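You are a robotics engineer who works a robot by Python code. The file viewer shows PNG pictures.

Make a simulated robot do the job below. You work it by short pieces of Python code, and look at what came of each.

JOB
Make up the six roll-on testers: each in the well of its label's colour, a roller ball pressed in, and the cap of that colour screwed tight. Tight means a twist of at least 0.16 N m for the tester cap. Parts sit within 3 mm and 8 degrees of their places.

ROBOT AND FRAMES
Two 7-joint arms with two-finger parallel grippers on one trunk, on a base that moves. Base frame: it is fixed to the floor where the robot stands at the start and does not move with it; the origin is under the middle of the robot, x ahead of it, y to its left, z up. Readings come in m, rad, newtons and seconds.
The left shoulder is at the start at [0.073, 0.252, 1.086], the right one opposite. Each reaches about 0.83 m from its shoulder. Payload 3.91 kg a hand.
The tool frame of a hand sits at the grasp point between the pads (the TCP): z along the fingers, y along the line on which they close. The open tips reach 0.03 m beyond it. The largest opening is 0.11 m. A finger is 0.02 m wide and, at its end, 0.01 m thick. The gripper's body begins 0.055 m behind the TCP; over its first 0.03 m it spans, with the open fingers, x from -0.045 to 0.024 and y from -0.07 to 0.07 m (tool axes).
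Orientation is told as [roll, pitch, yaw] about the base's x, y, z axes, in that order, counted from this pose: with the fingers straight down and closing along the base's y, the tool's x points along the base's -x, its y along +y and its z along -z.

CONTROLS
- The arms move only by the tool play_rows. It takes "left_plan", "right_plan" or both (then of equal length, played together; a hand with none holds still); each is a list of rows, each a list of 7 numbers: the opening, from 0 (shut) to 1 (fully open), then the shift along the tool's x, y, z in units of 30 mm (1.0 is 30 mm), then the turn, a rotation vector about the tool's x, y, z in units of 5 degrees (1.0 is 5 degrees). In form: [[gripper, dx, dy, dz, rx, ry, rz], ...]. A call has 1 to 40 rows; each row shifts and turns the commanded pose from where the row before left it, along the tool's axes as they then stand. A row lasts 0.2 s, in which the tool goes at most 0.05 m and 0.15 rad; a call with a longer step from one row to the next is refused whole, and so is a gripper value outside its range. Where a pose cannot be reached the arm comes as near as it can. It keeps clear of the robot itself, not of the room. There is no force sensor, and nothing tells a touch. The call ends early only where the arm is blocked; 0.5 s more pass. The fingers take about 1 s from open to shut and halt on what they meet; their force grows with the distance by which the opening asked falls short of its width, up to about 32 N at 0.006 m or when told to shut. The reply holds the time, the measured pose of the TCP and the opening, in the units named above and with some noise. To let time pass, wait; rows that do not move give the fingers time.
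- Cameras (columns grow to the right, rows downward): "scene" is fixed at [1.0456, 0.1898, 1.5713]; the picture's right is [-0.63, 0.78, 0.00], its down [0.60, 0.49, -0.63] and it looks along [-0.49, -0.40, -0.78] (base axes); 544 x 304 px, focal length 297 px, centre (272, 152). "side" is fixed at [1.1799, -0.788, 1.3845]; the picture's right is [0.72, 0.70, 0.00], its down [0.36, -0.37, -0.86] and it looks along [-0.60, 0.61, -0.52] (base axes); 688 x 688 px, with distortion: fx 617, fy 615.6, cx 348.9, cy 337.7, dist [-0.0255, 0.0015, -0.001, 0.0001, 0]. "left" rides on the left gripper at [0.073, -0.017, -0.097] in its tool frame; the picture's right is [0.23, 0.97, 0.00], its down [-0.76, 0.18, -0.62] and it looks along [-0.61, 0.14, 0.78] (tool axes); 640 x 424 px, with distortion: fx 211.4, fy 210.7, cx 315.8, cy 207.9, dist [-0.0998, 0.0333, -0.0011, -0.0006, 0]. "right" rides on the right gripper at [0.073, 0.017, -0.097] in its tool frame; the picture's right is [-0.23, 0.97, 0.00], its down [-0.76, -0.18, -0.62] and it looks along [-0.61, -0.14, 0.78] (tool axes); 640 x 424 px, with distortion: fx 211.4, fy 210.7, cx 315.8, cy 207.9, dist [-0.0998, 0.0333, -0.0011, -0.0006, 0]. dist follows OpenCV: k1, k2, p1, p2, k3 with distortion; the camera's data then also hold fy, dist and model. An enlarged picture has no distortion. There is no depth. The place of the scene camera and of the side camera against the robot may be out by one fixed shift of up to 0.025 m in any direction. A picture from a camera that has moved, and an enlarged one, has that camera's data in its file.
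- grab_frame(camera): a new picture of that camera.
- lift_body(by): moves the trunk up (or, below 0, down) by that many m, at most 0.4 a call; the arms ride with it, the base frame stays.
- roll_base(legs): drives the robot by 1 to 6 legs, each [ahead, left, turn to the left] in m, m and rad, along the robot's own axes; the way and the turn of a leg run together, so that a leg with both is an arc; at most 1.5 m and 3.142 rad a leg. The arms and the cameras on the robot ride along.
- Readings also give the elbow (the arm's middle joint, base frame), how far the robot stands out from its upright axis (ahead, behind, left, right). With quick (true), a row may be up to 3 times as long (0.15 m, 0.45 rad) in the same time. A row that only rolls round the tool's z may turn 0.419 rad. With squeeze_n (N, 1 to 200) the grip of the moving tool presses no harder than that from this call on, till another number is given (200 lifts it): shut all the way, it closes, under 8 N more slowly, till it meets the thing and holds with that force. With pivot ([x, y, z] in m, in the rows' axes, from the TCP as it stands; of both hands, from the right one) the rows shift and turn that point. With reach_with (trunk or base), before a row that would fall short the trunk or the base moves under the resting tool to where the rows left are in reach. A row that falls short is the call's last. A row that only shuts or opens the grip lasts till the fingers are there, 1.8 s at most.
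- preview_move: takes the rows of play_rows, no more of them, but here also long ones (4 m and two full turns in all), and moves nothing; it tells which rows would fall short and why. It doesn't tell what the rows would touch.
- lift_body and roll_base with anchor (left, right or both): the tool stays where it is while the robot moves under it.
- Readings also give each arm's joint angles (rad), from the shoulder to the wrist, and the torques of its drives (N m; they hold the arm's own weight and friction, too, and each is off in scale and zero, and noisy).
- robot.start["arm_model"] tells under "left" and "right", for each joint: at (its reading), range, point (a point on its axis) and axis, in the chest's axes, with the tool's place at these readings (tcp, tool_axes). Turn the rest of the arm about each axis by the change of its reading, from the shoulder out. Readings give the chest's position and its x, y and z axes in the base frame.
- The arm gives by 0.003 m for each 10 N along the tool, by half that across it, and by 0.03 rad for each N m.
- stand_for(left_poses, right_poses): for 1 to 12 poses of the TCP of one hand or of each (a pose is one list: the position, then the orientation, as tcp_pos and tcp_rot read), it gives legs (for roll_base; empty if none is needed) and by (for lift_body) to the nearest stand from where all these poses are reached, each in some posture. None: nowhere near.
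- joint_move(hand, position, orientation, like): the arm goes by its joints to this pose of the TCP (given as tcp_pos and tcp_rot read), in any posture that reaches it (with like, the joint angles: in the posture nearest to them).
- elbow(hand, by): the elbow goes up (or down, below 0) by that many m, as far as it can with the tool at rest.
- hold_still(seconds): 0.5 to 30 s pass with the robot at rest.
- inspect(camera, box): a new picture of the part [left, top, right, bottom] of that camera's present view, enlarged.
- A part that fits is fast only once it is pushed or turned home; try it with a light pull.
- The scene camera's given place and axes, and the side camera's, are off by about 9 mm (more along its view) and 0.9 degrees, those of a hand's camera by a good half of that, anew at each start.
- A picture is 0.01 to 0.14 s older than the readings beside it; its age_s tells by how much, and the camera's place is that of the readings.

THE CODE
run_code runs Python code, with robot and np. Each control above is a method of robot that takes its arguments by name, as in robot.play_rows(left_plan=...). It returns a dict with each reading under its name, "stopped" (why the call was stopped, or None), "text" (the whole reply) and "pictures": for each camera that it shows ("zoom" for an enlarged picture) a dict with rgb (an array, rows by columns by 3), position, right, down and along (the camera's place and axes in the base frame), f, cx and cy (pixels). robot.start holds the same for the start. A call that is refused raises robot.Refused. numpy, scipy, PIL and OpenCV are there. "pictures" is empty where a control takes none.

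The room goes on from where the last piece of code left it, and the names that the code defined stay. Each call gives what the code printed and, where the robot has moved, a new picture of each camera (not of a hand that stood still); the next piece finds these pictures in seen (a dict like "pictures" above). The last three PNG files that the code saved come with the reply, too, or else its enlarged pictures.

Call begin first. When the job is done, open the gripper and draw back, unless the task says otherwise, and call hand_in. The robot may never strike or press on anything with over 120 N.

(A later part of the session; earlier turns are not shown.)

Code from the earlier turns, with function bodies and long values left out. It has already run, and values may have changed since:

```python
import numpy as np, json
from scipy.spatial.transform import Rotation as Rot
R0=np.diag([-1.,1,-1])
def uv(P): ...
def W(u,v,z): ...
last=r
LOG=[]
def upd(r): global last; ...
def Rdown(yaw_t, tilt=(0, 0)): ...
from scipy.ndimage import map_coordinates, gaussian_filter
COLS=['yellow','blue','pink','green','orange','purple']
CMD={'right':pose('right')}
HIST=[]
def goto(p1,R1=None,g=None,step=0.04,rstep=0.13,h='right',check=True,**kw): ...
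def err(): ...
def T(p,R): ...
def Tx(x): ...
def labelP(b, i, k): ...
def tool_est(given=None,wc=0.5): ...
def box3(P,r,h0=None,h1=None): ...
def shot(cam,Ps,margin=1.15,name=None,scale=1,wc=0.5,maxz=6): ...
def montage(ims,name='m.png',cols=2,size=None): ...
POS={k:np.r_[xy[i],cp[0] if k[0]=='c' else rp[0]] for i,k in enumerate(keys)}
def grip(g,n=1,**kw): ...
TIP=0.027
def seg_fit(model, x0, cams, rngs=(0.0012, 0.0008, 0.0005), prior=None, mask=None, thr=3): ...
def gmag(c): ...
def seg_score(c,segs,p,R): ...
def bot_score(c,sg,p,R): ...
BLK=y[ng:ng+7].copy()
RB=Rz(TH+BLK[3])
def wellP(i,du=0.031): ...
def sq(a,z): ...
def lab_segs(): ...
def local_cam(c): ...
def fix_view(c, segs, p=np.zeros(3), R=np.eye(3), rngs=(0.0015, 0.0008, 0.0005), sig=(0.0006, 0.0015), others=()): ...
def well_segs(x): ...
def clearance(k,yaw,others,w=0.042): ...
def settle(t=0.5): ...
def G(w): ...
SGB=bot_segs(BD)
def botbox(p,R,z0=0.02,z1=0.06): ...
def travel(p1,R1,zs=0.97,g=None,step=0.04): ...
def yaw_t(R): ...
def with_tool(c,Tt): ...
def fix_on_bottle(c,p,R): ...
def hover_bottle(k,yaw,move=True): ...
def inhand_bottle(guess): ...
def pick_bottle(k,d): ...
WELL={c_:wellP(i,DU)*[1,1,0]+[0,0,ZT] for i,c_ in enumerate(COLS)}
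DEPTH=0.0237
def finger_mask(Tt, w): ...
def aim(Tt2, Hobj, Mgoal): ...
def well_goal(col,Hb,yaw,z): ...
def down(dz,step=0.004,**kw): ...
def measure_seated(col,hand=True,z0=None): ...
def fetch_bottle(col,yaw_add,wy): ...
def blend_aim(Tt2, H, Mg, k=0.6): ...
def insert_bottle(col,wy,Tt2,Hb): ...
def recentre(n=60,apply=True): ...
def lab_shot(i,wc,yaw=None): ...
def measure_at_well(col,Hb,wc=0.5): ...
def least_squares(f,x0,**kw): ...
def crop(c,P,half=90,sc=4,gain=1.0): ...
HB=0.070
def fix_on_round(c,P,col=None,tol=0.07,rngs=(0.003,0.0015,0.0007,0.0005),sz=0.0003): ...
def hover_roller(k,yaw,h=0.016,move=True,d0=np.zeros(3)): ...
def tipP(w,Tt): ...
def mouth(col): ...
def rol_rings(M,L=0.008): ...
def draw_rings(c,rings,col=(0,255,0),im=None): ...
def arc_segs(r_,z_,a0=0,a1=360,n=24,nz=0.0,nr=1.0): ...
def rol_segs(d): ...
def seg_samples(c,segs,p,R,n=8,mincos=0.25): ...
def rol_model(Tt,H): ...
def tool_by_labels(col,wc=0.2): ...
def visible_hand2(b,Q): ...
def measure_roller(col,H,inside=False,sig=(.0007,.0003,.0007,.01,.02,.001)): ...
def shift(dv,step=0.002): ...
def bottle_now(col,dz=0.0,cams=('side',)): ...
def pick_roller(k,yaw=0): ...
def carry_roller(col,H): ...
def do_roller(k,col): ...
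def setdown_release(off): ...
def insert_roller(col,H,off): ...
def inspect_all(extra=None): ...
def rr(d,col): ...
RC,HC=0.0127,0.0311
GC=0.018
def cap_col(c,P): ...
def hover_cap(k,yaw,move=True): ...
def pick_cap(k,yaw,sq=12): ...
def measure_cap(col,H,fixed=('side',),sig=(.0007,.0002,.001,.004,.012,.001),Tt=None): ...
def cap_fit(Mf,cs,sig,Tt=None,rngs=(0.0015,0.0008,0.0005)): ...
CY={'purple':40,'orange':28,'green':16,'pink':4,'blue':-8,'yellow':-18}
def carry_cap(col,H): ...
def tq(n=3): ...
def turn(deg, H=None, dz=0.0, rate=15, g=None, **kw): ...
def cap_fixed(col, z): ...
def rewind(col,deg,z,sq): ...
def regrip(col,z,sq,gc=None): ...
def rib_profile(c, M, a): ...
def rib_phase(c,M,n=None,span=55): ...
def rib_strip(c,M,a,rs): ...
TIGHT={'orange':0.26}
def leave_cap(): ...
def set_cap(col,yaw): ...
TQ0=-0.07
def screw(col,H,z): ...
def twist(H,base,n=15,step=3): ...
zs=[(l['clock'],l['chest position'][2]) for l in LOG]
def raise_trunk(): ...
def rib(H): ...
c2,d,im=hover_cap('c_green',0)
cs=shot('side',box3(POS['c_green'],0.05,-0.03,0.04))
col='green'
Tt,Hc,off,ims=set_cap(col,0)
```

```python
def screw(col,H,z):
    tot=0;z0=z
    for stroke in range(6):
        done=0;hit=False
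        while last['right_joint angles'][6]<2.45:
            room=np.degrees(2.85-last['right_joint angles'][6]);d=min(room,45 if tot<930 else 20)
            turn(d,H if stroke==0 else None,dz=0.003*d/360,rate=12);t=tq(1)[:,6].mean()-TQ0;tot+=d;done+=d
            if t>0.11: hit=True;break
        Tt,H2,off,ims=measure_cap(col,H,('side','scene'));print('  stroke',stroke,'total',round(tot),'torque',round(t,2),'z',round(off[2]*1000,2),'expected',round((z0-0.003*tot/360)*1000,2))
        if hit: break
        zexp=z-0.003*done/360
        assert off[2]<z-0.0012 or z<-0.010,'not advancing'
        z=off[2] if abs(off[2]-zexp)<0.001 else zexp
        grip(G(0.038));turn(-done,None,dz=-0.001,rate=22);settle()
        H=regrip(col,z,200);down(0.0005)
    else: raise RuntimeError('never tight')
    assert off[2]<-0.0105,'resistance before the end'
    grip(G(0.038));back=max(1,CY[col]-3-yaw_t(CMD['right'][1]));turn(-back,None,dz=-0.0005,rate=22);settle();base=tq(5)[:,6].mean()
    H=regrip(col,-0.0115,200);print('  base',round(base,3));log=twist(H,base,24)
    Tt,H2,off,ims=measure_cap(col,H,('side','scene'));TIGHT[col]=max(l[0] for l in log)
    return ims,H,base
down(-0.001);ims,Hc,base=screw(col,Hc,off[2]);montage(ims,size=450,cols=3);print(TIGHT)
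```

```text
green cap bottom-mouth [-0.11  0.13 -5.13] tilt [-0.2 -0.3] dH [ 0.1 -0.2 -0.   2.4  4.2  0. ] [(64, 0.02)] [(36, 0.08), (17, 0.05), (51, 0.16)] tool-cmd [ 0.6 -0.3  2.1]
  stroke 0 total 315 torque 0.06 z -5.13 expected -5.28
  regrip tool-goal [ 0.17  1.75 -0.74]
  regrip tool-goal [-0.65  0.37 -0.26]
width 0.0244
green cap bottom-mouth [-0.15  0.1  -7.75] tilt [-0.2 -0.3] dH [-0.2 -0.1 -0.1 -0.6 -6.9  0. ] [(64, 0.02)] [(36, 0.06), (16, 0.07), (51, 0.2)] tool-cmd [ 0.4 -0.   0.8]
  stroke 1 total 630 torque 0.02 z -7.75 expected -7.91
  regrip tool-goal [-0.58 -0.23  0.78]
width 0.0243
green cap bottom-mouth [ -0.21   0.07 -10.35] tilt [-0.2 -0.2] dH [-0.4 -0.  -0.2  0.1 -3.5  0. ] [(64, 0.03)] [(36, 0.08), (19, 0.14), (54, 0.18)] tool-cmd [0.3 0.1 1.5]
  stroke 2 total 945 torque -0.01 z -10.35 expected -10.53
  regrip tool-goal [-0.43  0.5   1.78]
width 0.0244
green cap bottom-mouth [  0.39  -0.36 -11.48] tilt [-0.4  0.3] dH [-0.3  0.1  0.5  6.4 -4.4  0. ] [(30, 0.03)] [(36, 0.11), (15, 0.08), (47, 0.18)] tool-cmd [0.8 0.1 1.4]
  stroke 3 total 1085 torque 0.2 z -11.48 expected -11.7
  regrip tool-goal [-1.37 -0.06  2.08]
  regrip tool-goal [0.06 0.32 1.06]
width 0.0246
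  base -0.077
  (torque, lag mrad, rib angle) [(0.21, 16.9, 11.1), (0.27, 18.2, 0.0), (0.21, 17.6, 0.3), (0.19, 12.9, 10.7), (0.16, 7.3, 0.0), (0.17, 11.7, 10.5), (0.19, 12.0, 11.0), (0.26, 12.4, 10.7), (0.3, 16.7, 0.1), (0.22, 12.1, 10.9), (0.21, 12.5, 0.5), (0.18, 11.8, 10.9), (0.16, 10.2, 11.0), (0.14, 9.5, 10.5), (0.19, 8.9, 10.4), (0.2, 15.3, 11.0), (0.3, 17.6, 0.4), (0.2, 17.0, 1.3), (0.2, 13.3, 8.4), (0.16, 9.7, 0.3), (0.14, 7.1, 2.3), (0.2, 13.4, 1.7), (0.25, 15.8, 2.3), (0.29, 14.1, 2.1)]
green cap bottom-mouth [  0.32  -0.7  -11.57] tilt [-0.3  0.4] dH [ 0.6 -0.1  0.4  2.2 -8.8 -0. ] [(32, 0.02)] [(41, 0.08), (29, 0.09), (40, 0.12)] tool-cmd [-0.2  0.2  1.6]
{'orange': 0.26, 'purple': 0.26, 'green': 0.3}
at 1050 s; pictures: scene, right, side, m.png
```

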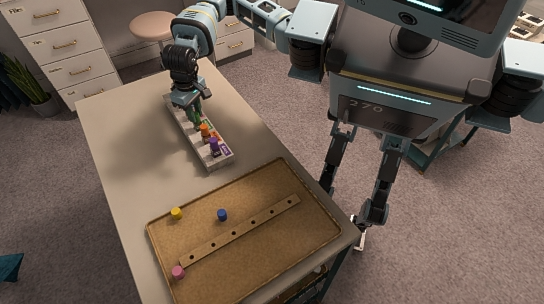

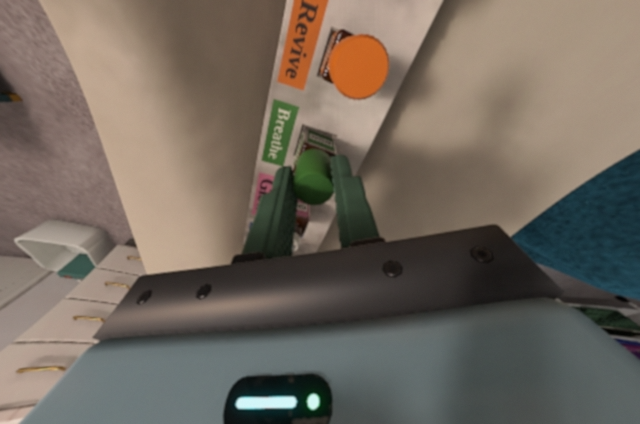

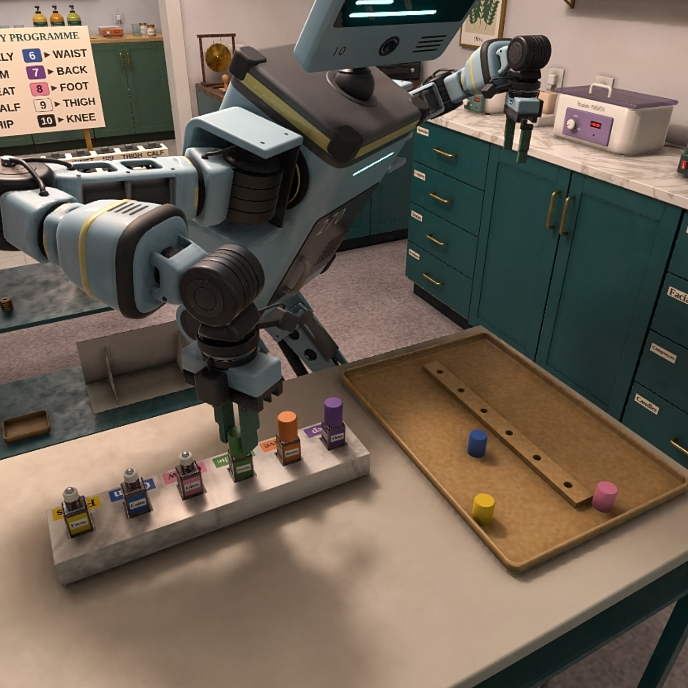

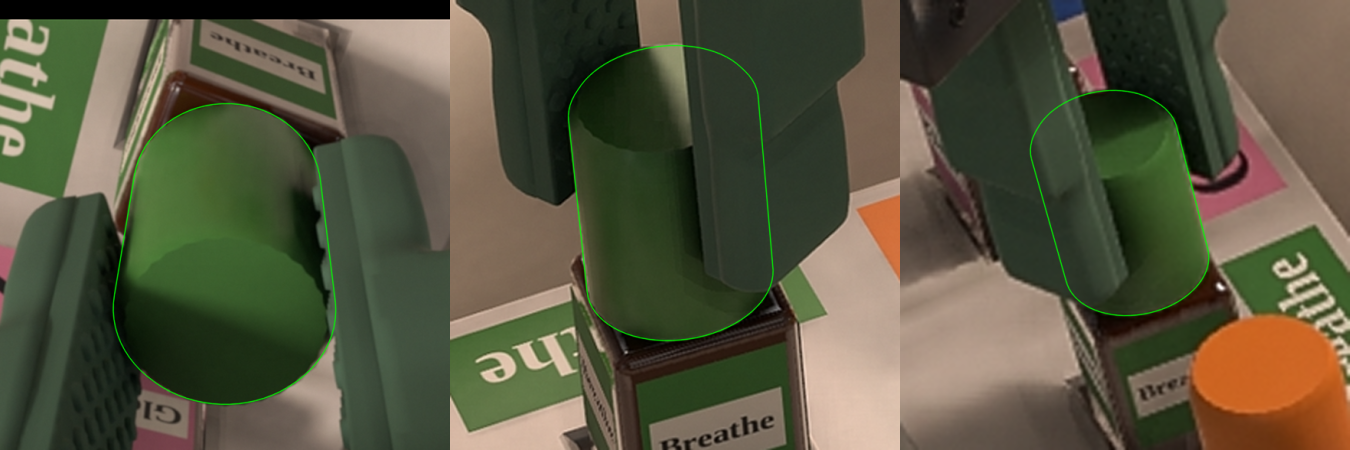

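```python
leave_cap();travel(np.r_[CMD['right'][0][:2],0.97],CMD['right'][1]);raise_trunk()
col='pink';Tt,Hc,off,ims=set_cap(col,0);montage(ims,size=400)
```

```text
hover c_pink true-cmd mm [-2.69  2.    1.19] [(57, 0.08)] [-0.7  0.3  1. ] [0.7287, -0.2571, 1.0383]
hover c_pink true-cmd mm [-1.71  1.9   0.7 ] [(52, 0.07)] [-0.9  1.   0.1] [0.7256, -0.2494, 1.0253]
  tool-goal [-0.1   0.7   0.75]
width 0.0251
[1.93, 2.173, -1.379, 2.056, -1.459, 1.569, -2.712] [0.3336, -0.5345, 1.1206] 0.0251
pink cap bottom-mouth [-0.11  1.1  23.67] tilt [-0.1  0.2] dH [ 0.1  0.1 -0.2 -3.9 -5.2  0. ] [(96, 0.04)] [(41, 0.07), (46, 0.1), (0, None)] tool-cmd [-0.3  1.2  1.9]
pink cap bottom-mouth [ 0.69  0.46 15.63] tilt [-0.3  0.4] dH [-0.1  0.   0.  -1.8 -3.1  0. ] [(96, 0.04)] [(38, 0.08), (47, 0.12), (0, None)] tool-cmd [0.4 1.4 1. ]
pink cap bottom-mouth [0.57 0.24 1.43] tilt [-0.1  0.5] dH [ 0.   0.  -0.  -2.9  3.1  0. ] [(96, 0.04)] [(41, 0.06), (45, 0.08), (0, None)] tool-cmd [0.7 1.5 0.4]
pink cap bottom-mouth [ 0.03 -0.67 -0.22] tilt [-0.1  0.5] dH [ 0.   0.  -0.   0.1  1.1  0. ] [(96, 0.04)] [(41, 0.05), (46, 0.11), (0, None)] tool-cmd [0.4 0.6 0.8]
pink cap bottom-mouth [-0.39 -0.21 -1.37] tilt [0.  0.6] dH [ 0.   0.   0.  -1.4  2.   0. ] [(96, 0.04)] [(41, 0.05), (47, 0.11), (0, None)] tool-cmd [0.  0.8 1.6]
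set on at [-0.39   -0.2126 -1.3731] press mm 1.2154500940652069
at 1082 s; pictures: scene, right, side, m.png
```

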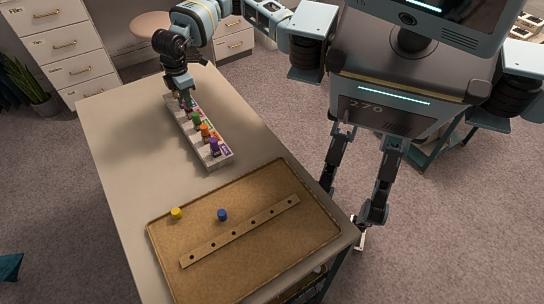

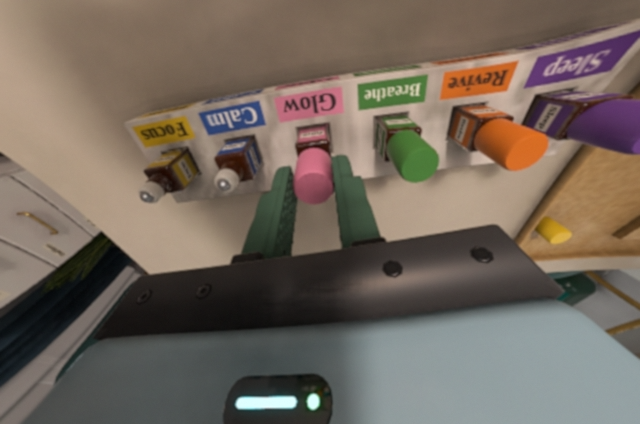

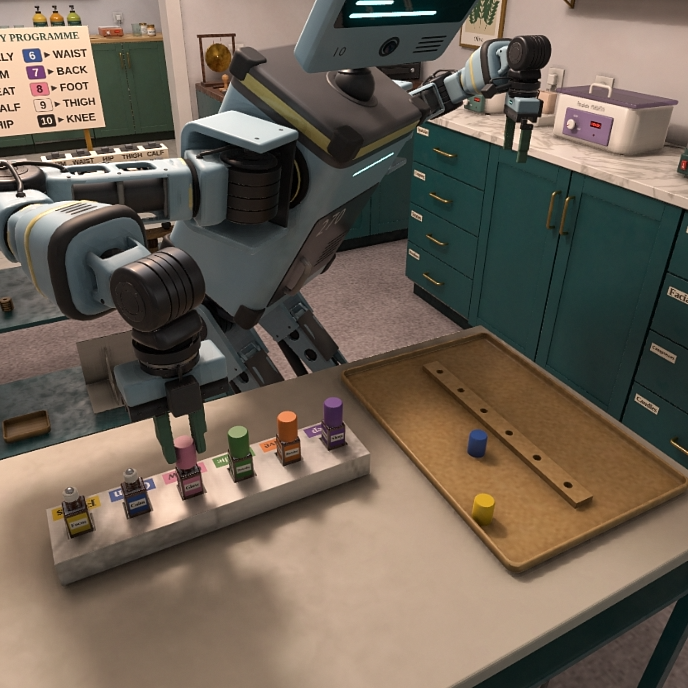

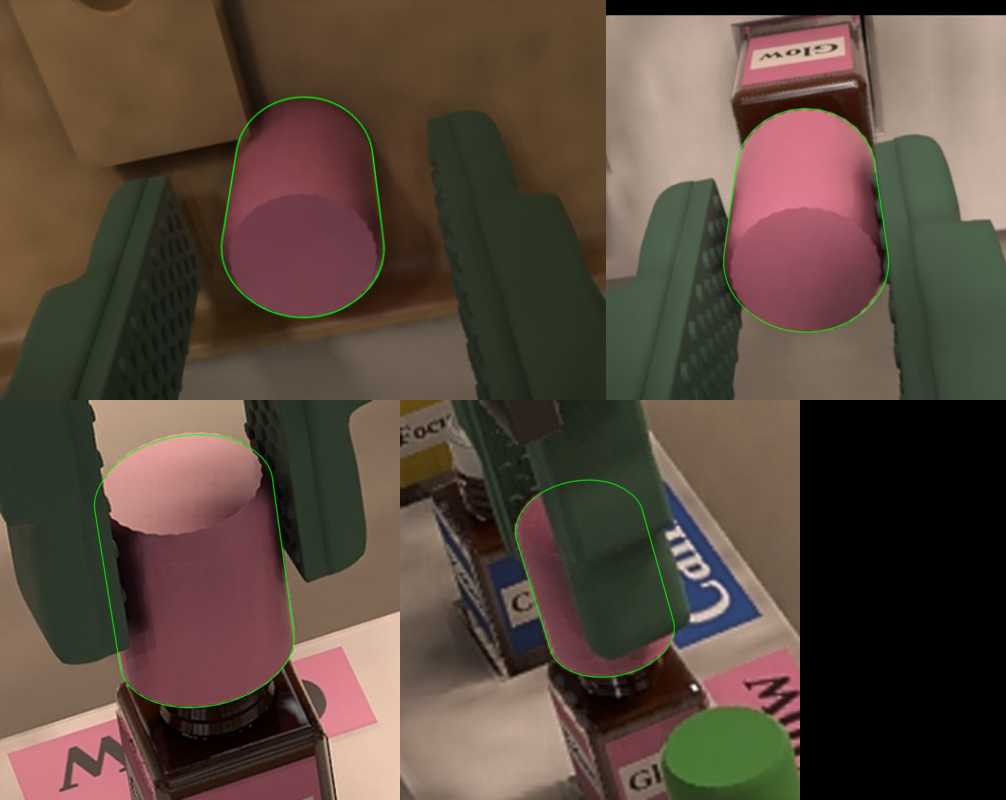

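```python
def finish_set(col,H,off):
    for it in range(3):
        if off[2]<-0.0024: break
        down(off[2]+0.00265+0.001,0.001);settle();Tt,H,off,ims=measure_cap(col,H,('side','scene'));print(last['right_joint torques'])
    assert -0.003<off[2]<-0.0023
    return H,off
Hc,off=finish_set(col,Hc,off)
ims,Hc,base=screw(col,Hc,off[2]);montage(ims,size=450,cols=3);print(TIGHT)
```

```text
pink cap bottom-mouth [-0.45 -0.01 -2.62] tilt [-0.2  0.6] dH [-0.1  0.   0.  -1.  -2.4 -0. ] [(96, 0.04)] [(41, 0.06), (46, 0.08), (0, None)] tool-cmd [-0.1  1.   2.7]
[-1.64, 2.7, 5.62, -0.05, 0.07, -0.08, -0.02]
pink cap bottom-mouth [-0.25  0.65 -5.15] tilt [-0.6  0.1] dH [ 0.  -0.   0.1 -0.5 -1.2 -0. ] [(96, 0.05)] [(38, 0.09), (0, None), (59, 0.19)] tool-cmd [-0.1  1.4  2.6]
  stroke 0 total 315 torque 0.02 z -5.15 expected -5.24
  regrip tool-goal [ 0.1  -0.3   0.47]
width 0.0245
pink cap bottom-mouth [-0.12  0.26 -7.7 ] tilt [-0.5 -0.6] dH [-0.4  0.  -0.  -1.8 -9.5  0. ] [(96, 0.04)] [(37, 0.08), (0, None), (58, 0.16)] tool-cmd [0.4 1.2 1.9]
  stroke 1 total 630 torque -0.01 z -7.7 expected -7.87
  regrip tool-goal [0.26 0.29 1.23]
width 0.0243
pink cap bottom-mouth [ -0.52   0.3  -10.22] tilt [-0.8 -0.7] dH [ -0.5   0.    0.1  -4.7 -14.    0. ] [(96, 0.05)] [(36, 0.09), (0, None), (58, 0.17)] tool-cmd [0.  1.4 2.1]
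  stroke 2 total 945 torque 0.02 z -10.22 expected -10.49
  regrip tool-goal [0.35 0.49 2.14]
  regrip tool-goal [-0.18 -0.41  1.1 ]
width 0.0241
pink cap bottom-mouth [ -0.09   0.81 -11.28] tilt [-0.8 -0.6] dH [-0.3 -0.2  0.7  4.4 17.2 -0. ] [(28, 0.01)] [(31, 0.13), (31, 0.1), (56, 0.15)] tool-cmd [0.2 1.5 2.5]
  stroke 3 total 1085 torque 0.2 z -11.28 expected -11.66
  regrip tool-goal [ 0.23 -0.22  0.71]
width 0.0247
  base -0.065
  (torque, lag mrad, rib angle) [(0.21, 11.3, 1.3), (0.2, 12.7, 4.0), (0.24, 14.0, 5.9), (0.22, 13.4, 5.7), (0.19, 14.7, 5.2), (0.18, 13.1, 5.3), (0.13, 10.5, 5.0), (0.12, 7.8, 5.2), (0.16, 14.2, 6.1), (0.25, 16.5, 5.3), (0.28, 12.9, 4.7), (0.22, 14.3, 5.0), (0.17, 14.6, 5.1), (0.18, 12.0, 7.5), (0.11, 7.3, 5.1), (0.15, 10.7, 5.8), (0.17, 9.1, 5.0), (0.22, 12.4, 5.9), (0.23, 13.8, 5.7), (0.22, 15.1, 3.7), (0.15, 13.5, 5.9), (0.12, 10.9, 6.4), (0.15, 8.2, 10.0), (0.21, 15.6, 1.8)]
pink cap bottom-mouth [ -0.63   0.62 -11.57] tilt [-0.   0.6] dH [-1.5 -0.2  0.1  1.1 -7.5 -0. ] [(29, 0.03)] [(37, 0.09), (0, None), (60, 0.11)] tool-cmd [0.9 0.6 1.9]
{'orange': 0.26, 'purple': 0.26, 'green': 0.3, 'pink': 0.28}
at 1193 s; pictures: scene, right, side, m.png
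```

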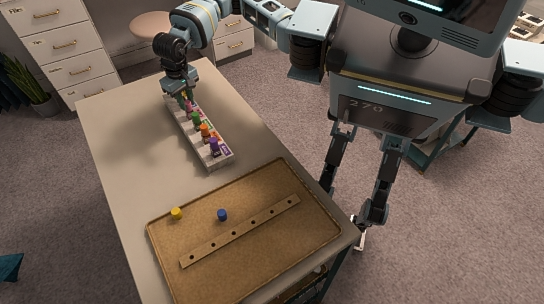

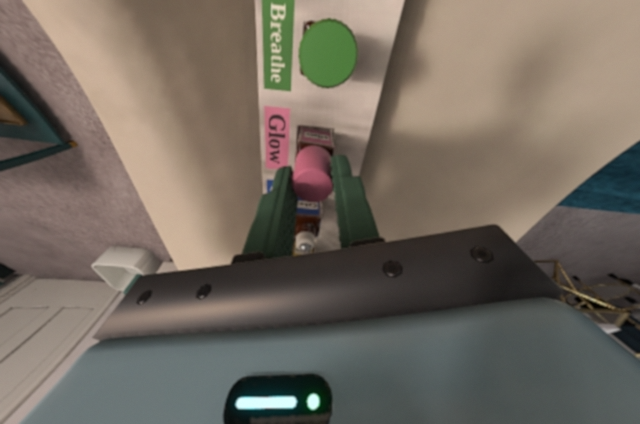

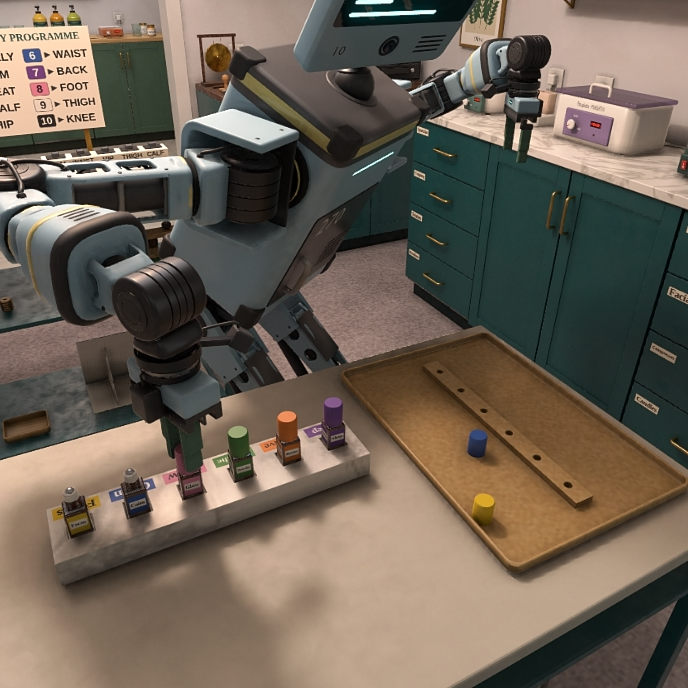

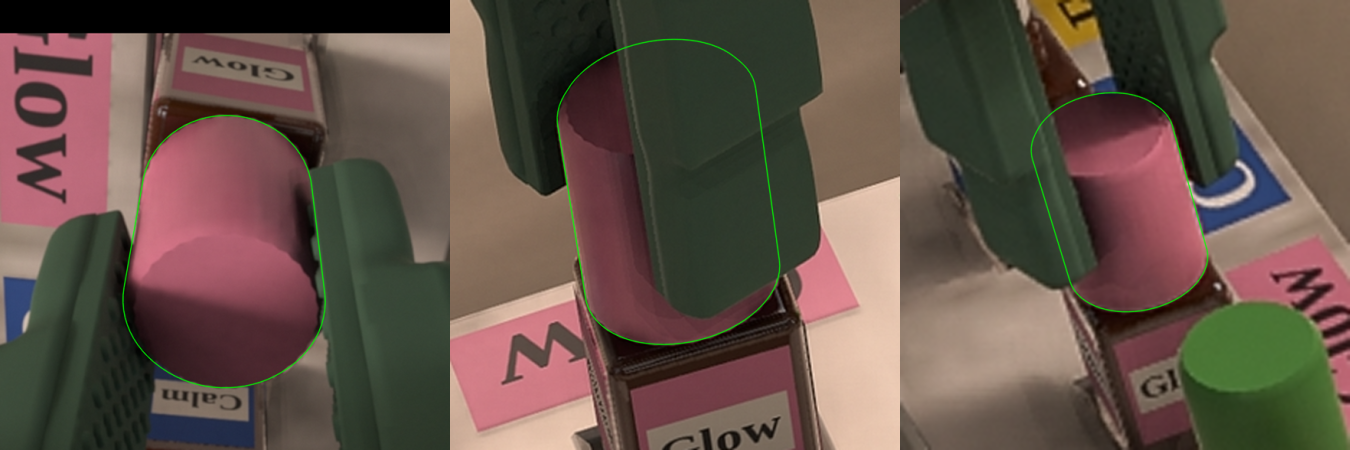

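```python
leave_cap();travel(np.r_[CMD['right'][0][:2],0.97],CMD['right'][1]);raise_trunk()
col='blue';Tt,Hc,off,ims0=set_cap(col,-90);montage(ims0,size=400)
Hc,off=finish_set(col,Hc,off)
ims,Hc,base=screw(col,Hc,off[2]);montage(ims0[1:]+ims,size=400,cols=3);print(TIGHT)
```

```text
hover c_blue true-cmd mm [-1.86  2.4   3.74] [(38, 0.09)] [-0.4  1.6  2.6] [0.6632, -0.4102, 1.0266]
hover c_blue true-cmd mm [-1.27  3.07  3.06] [(49, 0.07)] [-0.2  2.5  2.6] [0.6574, -0.4104, 1.0164]
  tool-goal [-0.15  1.63  1.07]
hover c_blue true-cmd mm [-1.05  2.82  3.88] [(55, 0.07)] [-0.5  2.4  3.4] [0.658, -0.4114, 1.0171]
  tool-goal [0.18 0.24 1.14]
width 0.0253
[2.039, 2.22, -1.438, 1.897, -1.503, 1.634, -2.716] [0.3182, -0.5325, 1.1023] 0.0253
blue cap bottom-mouth [ 1.14  2.2  26.18] tilt [-0.2 -0.1] dH [-0.4 -0.3  1.2  1.4 -5.2  0. ] [(96, 0.04)] [(38, 0.1), (35, 0.06), (16, 0.26)] tool-cmd [1.4 2.4 3. ]
blue cap bottom-mouth [ 0.06 -0.32 16.08] tilt [ 0.1 -0.3] dH [ 0.  -0.1  0.   2.   4.2 -0. ] [(96, 0.04)] [(38, 0.11), (37, 0.09), (11, 0.32)] tool-cmd [1.3 1.4 2.5]
blue cap bottom-mouth [ 0.97 -0.52  1.13] tilt [ 0.2 -0.5] dH [ 0.1 -0.  -0.2  3.2  2.3  0. ] [(96, 0.04)] [(37, 0.07), (38, 0.13), (16, 0.31)] tool-cmd [2.2 0.9 1.8]
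blue cap bottom-mouth [0.12 0.01 0.12] tilt [-0.  -0.5] dH [-0.1 -0.   0.   1.8 -3.4 -0. ] [(96, 0.04)] [(37, 0.07), (36, 0.13), (10, 0.17)] tool-cmd [1.7 1.2 2.8]
blue cap bottom-mouth [ 0.11  0.09 -1.36] tilt [-0.4 -0.6] dH [-0.1  0.   0.   1.5 -6.1  0. ] [(96, 0.05)] [(38, 0.07), (36, 0.08), (17, 0.13)] tool-cmd [1.7 1.2 3.3]
blue cap bottom-mouth [-0.27  0.25 -2.67] tilt [-0.4 -0.5] dH [ 0.1 -0.1 -0.   0.7  2.3 -0. ] [(96, 0.04)] [(37, 0.08), (37, 0.11), (17, 0.08)] tool-cmd [1.2 1.6 4. ]
blue cap bottom-mouth [-0.13  0.25 -2.72] tilt [-0.4 -0.6] dH [-0.   0.   0.1  0.7 -0.3 -0. ] [(96, 0.04)] [(38, 0.05), (37, 0.1), (16, 0.13)] tool-cmd [1.3 1.6 5.9]
set on at [-0.1294  0.2509 -2.7154] press mm 4.105984699265819
blue cap bottom-mouth [ 0.03 -0.23 -5.24] tilt [-0.2 -0.1] dH [ 0.1  0.3  0.4 -9.7  3.6  0. ] [(96, 0.03)] [(34, 0.05), (44, 0.11), (53, 0.16)] tool-cmd [1.7 1.1 5.6]
  stroke 0 total 315 torque 0.04 z -5.24 expected -5.34
  regrip tool-goal [-0.71 -0.17 -0.99]
width 0.0246
blue cap bottom-mouth [ 0.06 -0.27 -7.88] tilt [-0.2  0.2] dH [-0.1 -0.   0.1 -2.1 -0.2 -0. ] [(96, 0.04)] [(35, 0.07), (44, 0.11), (53, 0.24)] tool-cmd [1.2 0.8 4.4]
  stroke 1 total 630 torque 0.01 z -7.88 expected -7.97
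  regrip tool-goal [-0.43 -0.61 -0.67]
width 0.0244
blue cap bottom-mouth [  0.46  -0.44 -10.45] tilt [0.1 0. ] dH [ 0.1 -0.1  0.  -0.8  3.6 -0. ] [(96, 0.03)] [(35, 0.08), (41, 0.1), (51, 0.16)] tool-cmd [1.9 0.6 4.4]
  stroke 2 total 945 torque -0.01 z -10.45 expected -10.59
  regrip tool-goal [ 0.   -0.06 -0.21]
width 0.0247
blue cap bottom-mouth [  0.04  -0.26 -11.55] tilt [0.3 0.2] dH [-1.   0.7  1.9  1.  -8.1 -0. ] [(42, 0.08)] [(35, 0.25), (43, 0.09), (49, 0.16)] tool-cmd [0.8 1.2 2.5]
  stroke 3 total 1085 torque 0.13 z -11.55 expected -11.76
  regrip tool-goal [-0.31 -0.02 -0.4 ]
width 0.0245
  base -0.073
  (torque, lag mrad, rib angle) [(0.15, 10.7, 6.9), (0.2, 11.1, 6.7), (0.21, 11.5, 9.2), (0.22, 10.8, 0.5), (0.27, 14.2, 1.6), (0.28, 18.5, 1.9), (0.21, 16.9, 1.9), (0.21, 15.3, 1.7), (0.12, 14.6, 0.4), (0.14, 11.0, 1.0), (0.2, 14.3, 2.0), (0.24, 15.7, 2.2), (0.31, 17.1, 2.1), (0.25, 18.4, 2.0), (0.23, 10.8, 3.0), (0.18, 12.1, 2.5), (0.18, 8.5, 1.5), (0.13, 13.9, 2.3), (0.19, 10.2, 2.4), (0.24, 13.6, 0.6), (0.25, 18.9, 3.5), (0.21, 18.3, 4.0), (0.2, 15.7, 1.4), (0.14, 11.0, 0.9)]
blue cap bottom-mouth [ -0.17  -0.27 -11.33] tilt [-0.4  1. ] dH [ -0.3   0.    0.1   3.1 -21.6   0. ] [(25, 0.02)] [(40, 0.06), (0, None), (63, 0.25)] tool-cmd [1.4 1.5 3.8]
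{'orange': 0.26, 'purple': 0.26, 'green': 0.3, 'pink': 0.28, 'blue': 0.31}
at 1335 s; pictures: scene, right, side, m.png
```

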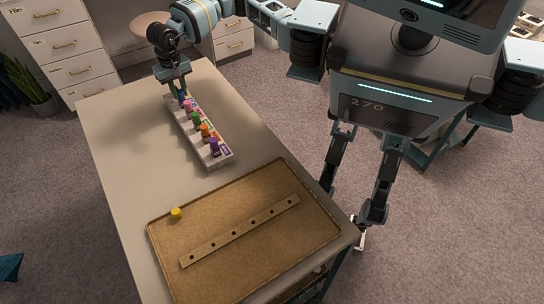

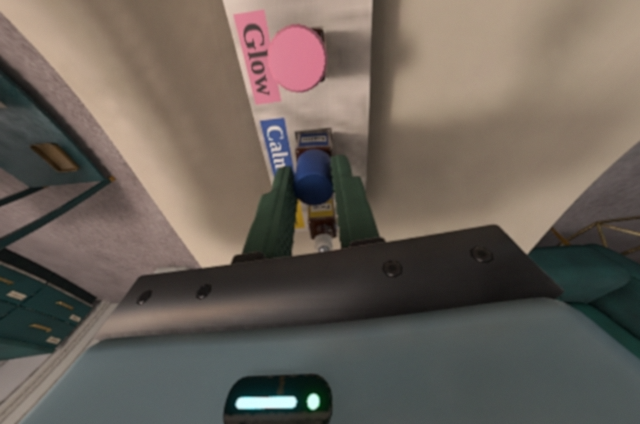

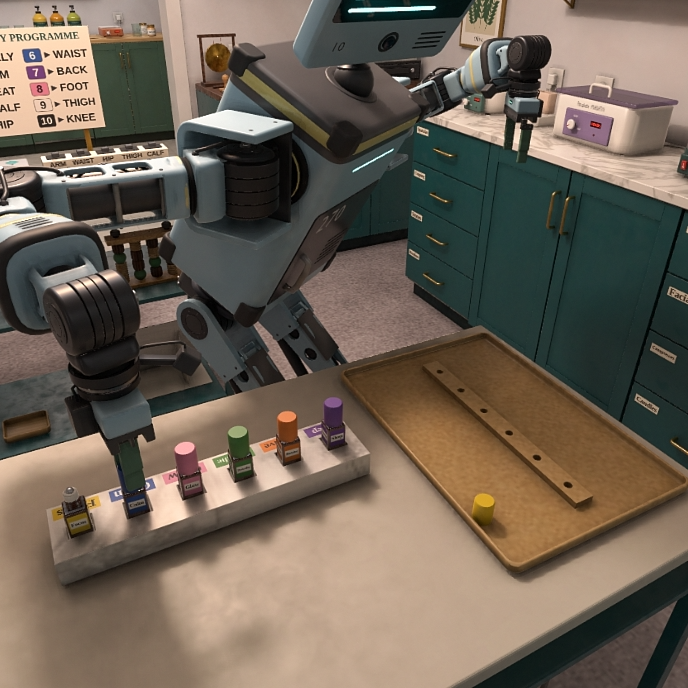

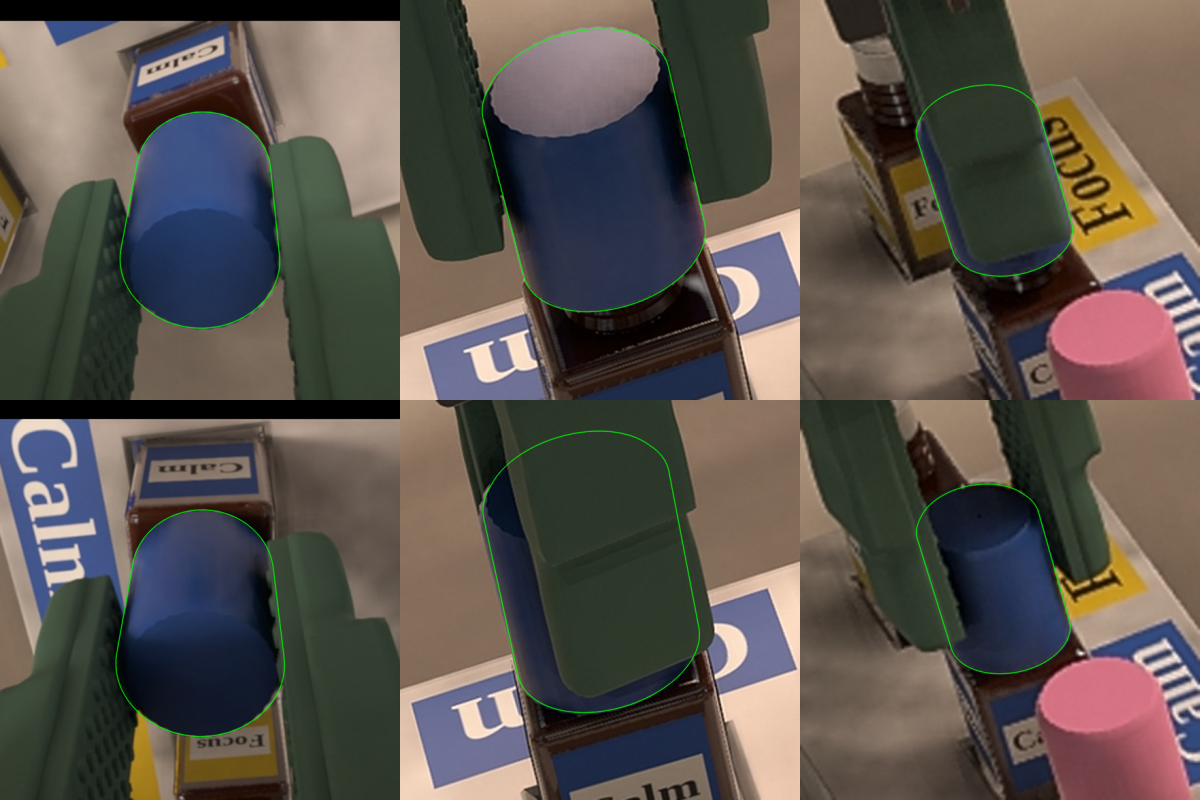

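```python
leave_cap();HIST.clear();travel(np.r_[CMD['right'][0][:2],0.97],CMD['right'][1]);goto(W(0.80,-0.2,0.97),Rdown(-90));goto(W(0.88,-0.08,0.97));goto(W(0.93,0.02,0.97))
dd=np.mean([m_[0]-c_[0] for c_,m_ in HIST],0);print(uv(dd)*1000);CMD['right']=(CMD['right'][0]+dd,CMD['right'][1]);raise_trunk()
col='yellow';Tt,Hc,off,ims0=set_cap(col,-90);montage(ims0,size=400)
Hc,off=finish_set(col,Hc,off)
```

```text
[0.0297 2.9236 3.78  ]
hover c_yellow true-cmd mm [-1.01  0.02  0.99] [(58, 0.11)] [-0.6 -0.5  0.6] [0.6501, -0.4293, 1.0414]
hover c_yellow true-cmd mm [-1.38 -0.08  0.77] [(46, 0.12)] [-1.6 -1.   0.4] [0.653, -0.4255, 1.0322]
  tool-goal [-0.77 -0.09  0.98]
hover c_yellow true-cmd mm [-1.9  -0.29  0.41] [(44, 0.09)] [-1.9 -1.  -0.5] [0.653, -0.4255, 1.0322]
  tool-goal [-0.76 -0.24 -0.07]
hover c_yellow true-cmd mm [-1.06  0.34  1.6 ] [(47, 0.08)] [-1.  -1.3  0.3] [0.6535, -0.4242, 1.0312]
  tool-goal [0.62 0.56 1.17]
hover c_yellow true-cmd mm [-1.23 -0.18  1.39] [(48, 0.09)] [-2.2 -0.8  0.4] [0.6501, -0.4273, 1.0315]
  tool-goal [ 0.01 -0.35  0.14]
width 0.0249
[2.042, 2.234, -1.471, 1.684, -1.524, 1.621, -2.775] [0.3152, -0.5348, 1.1012] 0.0249
yellow cap bottom-mouth [ 1.18 -1.88 22.46] tilt [-0.4 -0.7] dH [-0.2 -0.3  0.2 10.3 -8.1 -0. ] [(64, 0.02)] [(41, 0.09), (63, 0.11), (1, 0.12)] tool-cmd [ 1.3 -2.   0.2]
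yellow cap bottom-mouth [ 1.12 -0.18 17.28] tilt [-0.5 -0.7] dH [ 0.  -0.   0.   0.8 -1.1 -0. ] [(64, 0.02)] [(40, 0.08), (64, 0.11), (2, 1.41)] tool-cmd [ 2.  -1.6  1. ]
yellow cap bottom-mouth [ 1.07 -0.21 17.28] tilt [-0.5 -0.9] dH [ 0.  -0.1 -0.   3.   0.7 -0. ] [(64, 0.02)] [(40, 0.1), (64, 0.1), (1, 0.03)] tool-cmd [ 2.7 -1.8  1. ]
yellow cap bottom-mouth [ 0.2   0.38 17.19] tilt [-0.6 -0.9] dH [-0.1  0.  -0.   0.2 -1.5 -0. ] [(64, 0.02)] [(40, 0.08), (64, 0.1), (2, 1.56)] tool-cmd [ 2.6 -1.4  0.9]
yellow cap bottom-mouth [-1.26  0.29  1.3 ] tilt [-0.4 -1. ] dH [ 0.1  0.  -0.   1.1  4.5  0. ] [(64, 0.02)] [(39, 0.08), (61, 0.11), (2, 2.97)] tool-cmd [ 1.3 -1.4  0.2]
yellow cap bottom-mouth [ 0.06  0.46 -0.79] tilt [-0.3 -1.1] dH [ 0.  -0.1  0.   0.7  0.8 -0. ] [(64, 0.02)] [(40, 0.08), (60, 0.09), (1, 2.69)] tool-cmd [ 2.1 -1.   0.1]
yellow cap bottom-mouth [-1.17  0.11 -2.12] tilt [-0.4 -1.1] dH [ 0.   0.  -0.   0.7 -0.4 -0. ] [(64, 0.02)] [(40, 0.09), (60, 0.11), (2, 2.66)] tool-cmd [ 0.8 -1.2  0.8]
yellow cap bottom-mouth [-0.61  0.52 -2.63] tilt [-0.5 -0.8] dH [-0.   0.  -0.1 -0.3 -1.   0. ] [(64, 0.02)] [(40, 0.1), (61, 0.1), (2, 0.1)] tool-cmd [ 0.8 -0.6  2.5]
set on at [-0.6127  0.5195 -2.6275] press mm 2.214573618480209
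at 1376 s; pictures: scene, right, side, m.png
```

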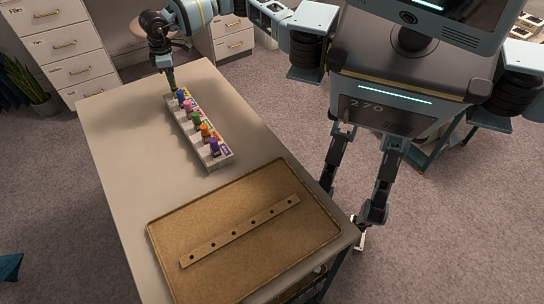

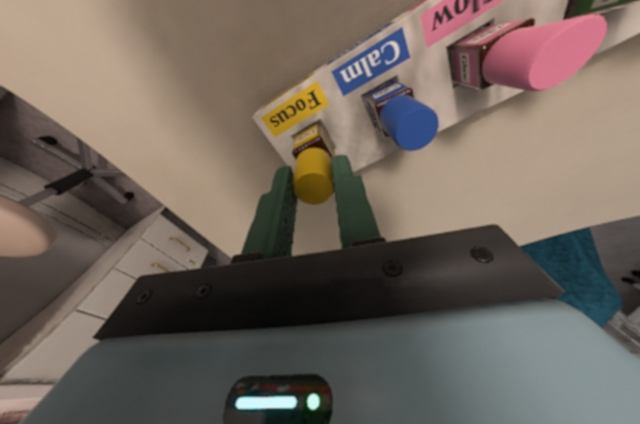

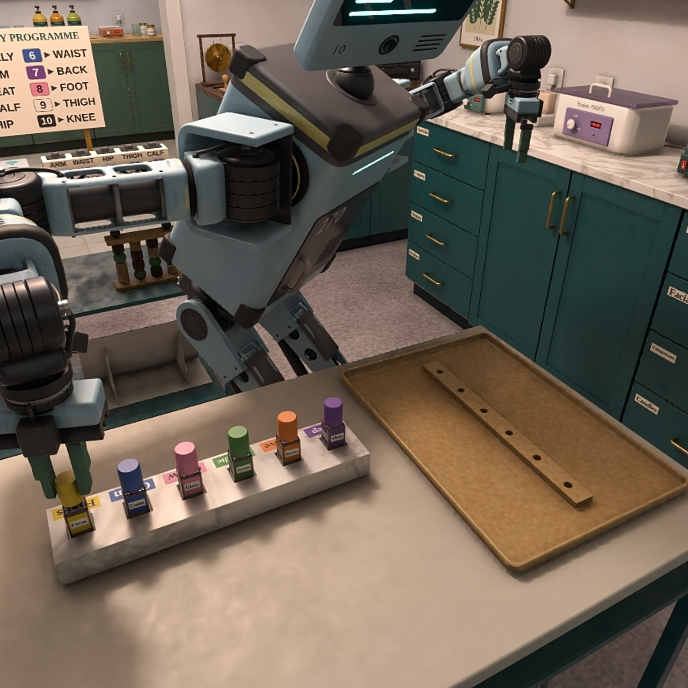

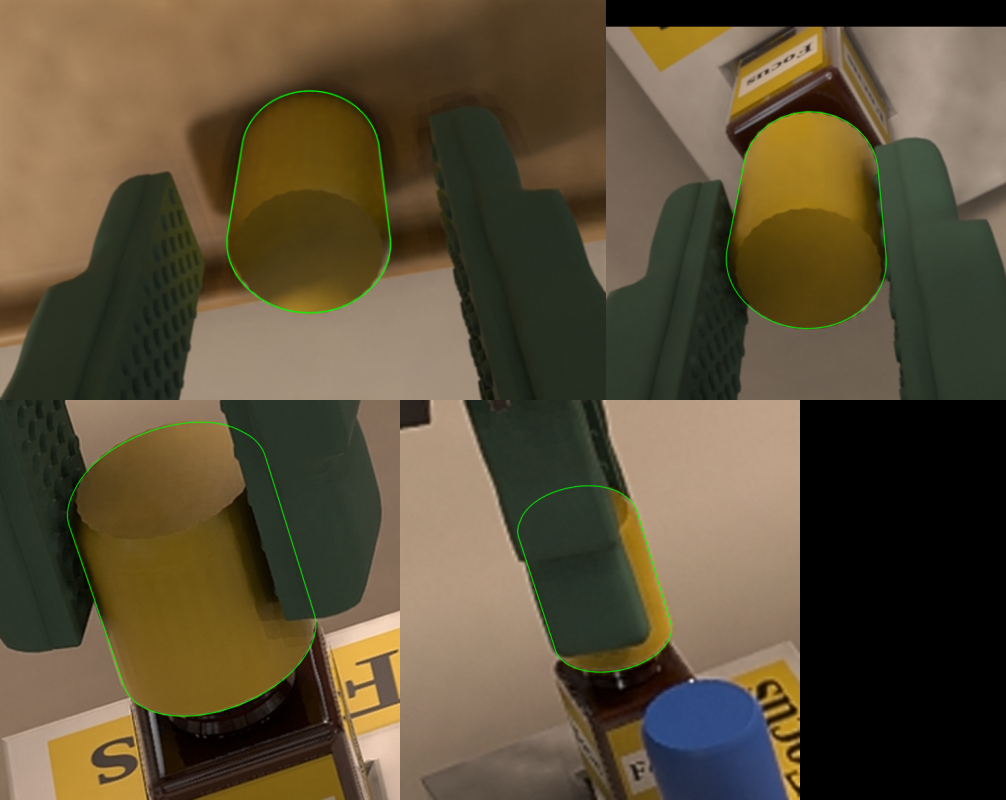

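```python
down(-0.0007);ims,Hc,base=screw(col,Hc,off[2]);montage(ims,size=450,cols=3);print(TIGHT)
```

```text
yellow cap bottom-mouth [-0.56 -0.05 -5.18] tilt [ 0.2 -0.6] dH [ 0.1  0.3  0.2 -8.2  3.6  0. ] [(64, 0.01)] [(38, 0.08), (49, 0.11), (46, 0.16)] tool-cmd [ 1.3 -1.3  1.6]
  stroke 0 total 315 torque 0.02 z -5.18 expected -5.25
  regrip tool-goal [-0.1   0.29  0.33]
width 0.0244
yellow cap bottom-mouth [-0.43 -0.17 -7.75] tilt [ 0.1 -0. ] dH [-0.3 -0.  -0.  -0.4 -2.1  0. ] [(64, 0.02)] [(37, 0.08), (50, 0.09), (51, 0.2)] tool-cmd [ 1.3 -1.3  1.7]
  stroke 1 total 630 torque 0.02 z -7.75 expected -7.88
  regrip tool-goal [-0.09  0.38  0.87]
width 0.0243
yellow cap bottom-mouth [ -0.42  -0.06 -10.35] tilt [0. 0.] dH [-0.3 -0.  -0.  -0.7 -0.8 -0. ] [(64, 0.02)] [(39, 0.11), (53, 0.06), (52, 0.16)] tool-cmd [ 1.2 -1.2  1.7]
  stroke 2 total 945 torque 0.03 z -10.35 expected -10.5
  regrip tool-goal [-0.4   0.79  2.12]
  regrip tool-goal [-0.36  0.79  1.13]
  regrip tool-goal [-0.01 -0.57  0.13]
width 0.0246
yellow cap bottom-mouth [ -0.42  -0.24 -11.46] tilt [0.  0.1] dH [ 0.4 -0.2 -0.   1.8 -0.9  0. ] [(21, 0.02)] [(35, 0.1), (53, 0.07), (6, 1.15)] tool-cmd [ 0.9 -0.4  2.8]
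  stroke 3 total 1085 torque 0.2 z -11.46 expected -11.67
  regrip tool-goal [ 0.71 -1.02 -0.54]
  regrip tool-goal [-0.05 -0.42  0.47]
width 0.0244
  base -0.047
  (torque, lag mrad, rib angle) [(0.2, 12.3, 1.2), (0.16, 10.6, 4.3), (0.23, 12.0, 5.2), (0.25, 20.4, 5.3), (0.18, 15.7, 4.5), (0.13, 13.1, 5.4), (0.11, 12.4, 5.5), (0.15, 6.8, 6.1), (0.17, 17.2, 5.3), (0.25, 16.5, 5.6), (0.25, 19.9, 5.7), (0.2, 13.2, 5.5), (0.15, 12.6, 5.1), (0.14, 9.0, 4.9), (0.11, 12.3, 5.2), (0.14, 13.7, 5.3), (0.16, 12.0, 5.7), (0.22, 14.4, 6.4), (0.23, 17.8, 9.3), (0.17, 13.1, 5.4), (0.15, 13.5, 5.6), (0.13, 12.8, 5.6), (0.14, 11.2, 6.4), (0.19, 19.6, 5.3)]
yellow cap bottom-mouth [ -0.51  -0.08 -11.16] tilt [-0.2  0.8] dH [  0.4  -0.2   0.9   3.7 -13.5   0. ] [(49, 0.05)] [(35, 0.07), (0, None), (66, 0.23)] tool-cmd [ 1.1 -0.2  1.7]
{'orange': 0.26, 'purple': 0.26, 'green': 0.3, 'pink': 0.28, 'blue': 0.31, 'yellow': 0.25}
at 1484 s; pictures: scene, right, side, m.png
```

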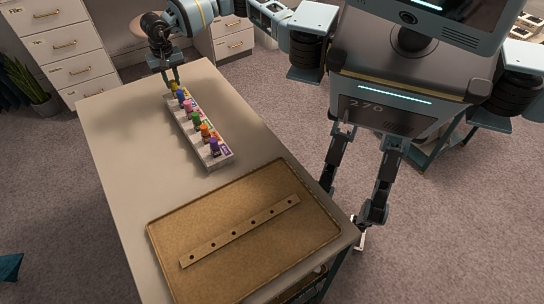

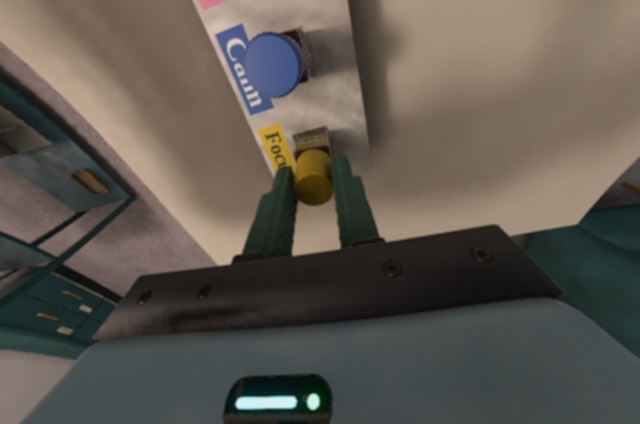

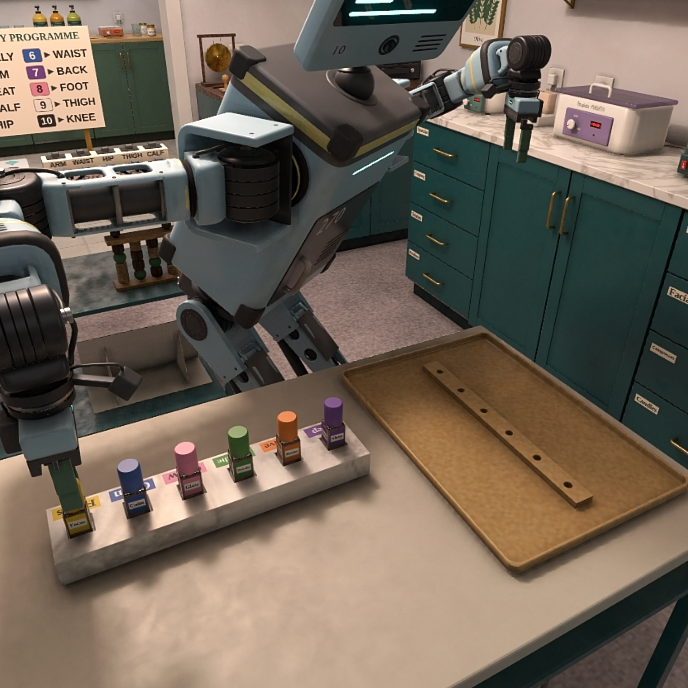

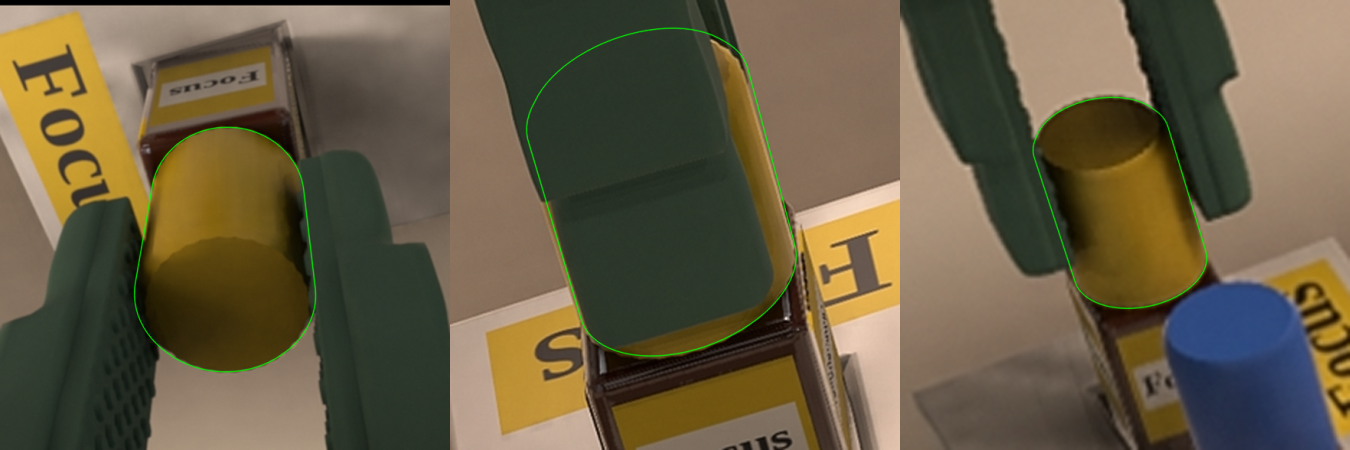

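```python
leave_cap();travel(W(0.70,-0.52,1.02),Rdown(-70),zs=0.98);grip(1.0,squeeze_n=200);settle(2)
ims=[]
def meas_final(col):
    p=WELL[col]-[0,0,DEPTH];bx=botbox(p,RB,0.02,0.092);cs=[shot('side',bx),shot('scene',bx)]
    Mf=lambda x:T(p+RB@x[:3],RB@Rot.from_rotvec(x[3:]).as_matrix())
    best=max((bot_score(cs[0],SGB,*(lambda M:(M[:3,3],M[:3,:3]))(Mf(np.array([a,b,0,0,0,yw])))),a,b,yw) for a in(-.0006,0,.0006) for b in(-.0006,-.0003,0,.0003,.0006) for yw in np.radians(np.arange(-5,3,1)))
    x,e=seg_fit(lambda x,c:(SGB,Mf(x)[:3,3],Mf(x)[:3,:3]),[best[1],best[2],0,0,0,best[3]],cs,rngs=(0.0007,0.0005,0.0004),prior=lambda x:np.array(x)/[.0005,.0005,.002,.01,.01,.06])
    M=Mf(x);top=M@T([0,0,HB-0.0115+HC],np.eye(3))
    xc,ec=cap_fit(lambda y:top@Tx(y),cs,np.array([.001,.001,.002,.01,.01,.001]));C=top@Tx(xc)
    print(col,'bottle off mm',np.round(x[:3]*1000,2),'deg',np.round(np.degrees(x[3:]),1),e,'| cap vs nominal mm',np.round(xc[:3]*1000,2),'deg',np.round(np.degrees(xc[3:5]),1),ec)
    d=crop(cs[0],p+[0,0,0.055],215,1.1,1.15);return d['rgb']
ims=[meas_final(c_) for c_ in COLS];montage(ims,cols=3)
cs=shot('side',np.array([labelP(BLK,i,k_) for i in(0,5) for k_ in range(4)]+[WELL['yellow']+[0,0,0.07],WELL['purple']+[0,0,0.07]]),margin=1.3,name='a.png')
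```

```text
yellow bottle off mm [-0.18  0.01  0.11] deg [ 0.   0.1 -3.5] [(64, 0.02), (33, 0.04)] | cap vs nominal mm [-0.36  0.05 -0.18] deg [-0.4 -0.4] [(61, 0.06), (90, 0.15)]
blue bottle off mm [-0.16 -0.07  0.08] deg [-0.   0.1 -3. ] [(64, 0.02), (40, 0.1)] | cap vs nominal mm [-0.3  -0.02 -0.04] deg [-0.  -0.9] [(53, 0.09), (90, 0.17)]
pink bottle off mm [-0.12 -0.1   0.11] deg [-0.1  0.1 -3.1] [(64, 0.03), (40, 0.04)] | cap vs nominal mm [-0.38 -0.11  0.  ] deg [ 0.2 -1.2] [(53, 0.13), (89, 0.25)]
green bottle off mm [-0.03 -0.17  0.1 ] deg [-0.1  0.1 -2.8] [(64, 0.02), (46, 0.05)] | cap vs nominal mm [-0.25  0.    0.03] deg [ 0.1 -0.5] [(81, 0.13), (90, 0.16)]
orange bottle off mm [-0.01 -0.17  0.12] deg [-0.2  0.1 -2.9] [(64, 0.02), (50, 0.04)] | cap vs nominal mm [-0.49 -0.16  0.04] deg [ 0.3 -1.3] [(85, 0.11), (89, 0.24)]
purple bottle off mm [0.01 0.03 0.1 ] deg [-0.   0.1 -3.1] [(128, 0.03), (63, 0.03)] | cap vs nominal mm [-0.27 -0.01  0.03] deg [-0.  -0.9] [(90, 0.13), (87, 0.13)]
at 1492 s; pictures: scene, right, side, m.png, a.png
```

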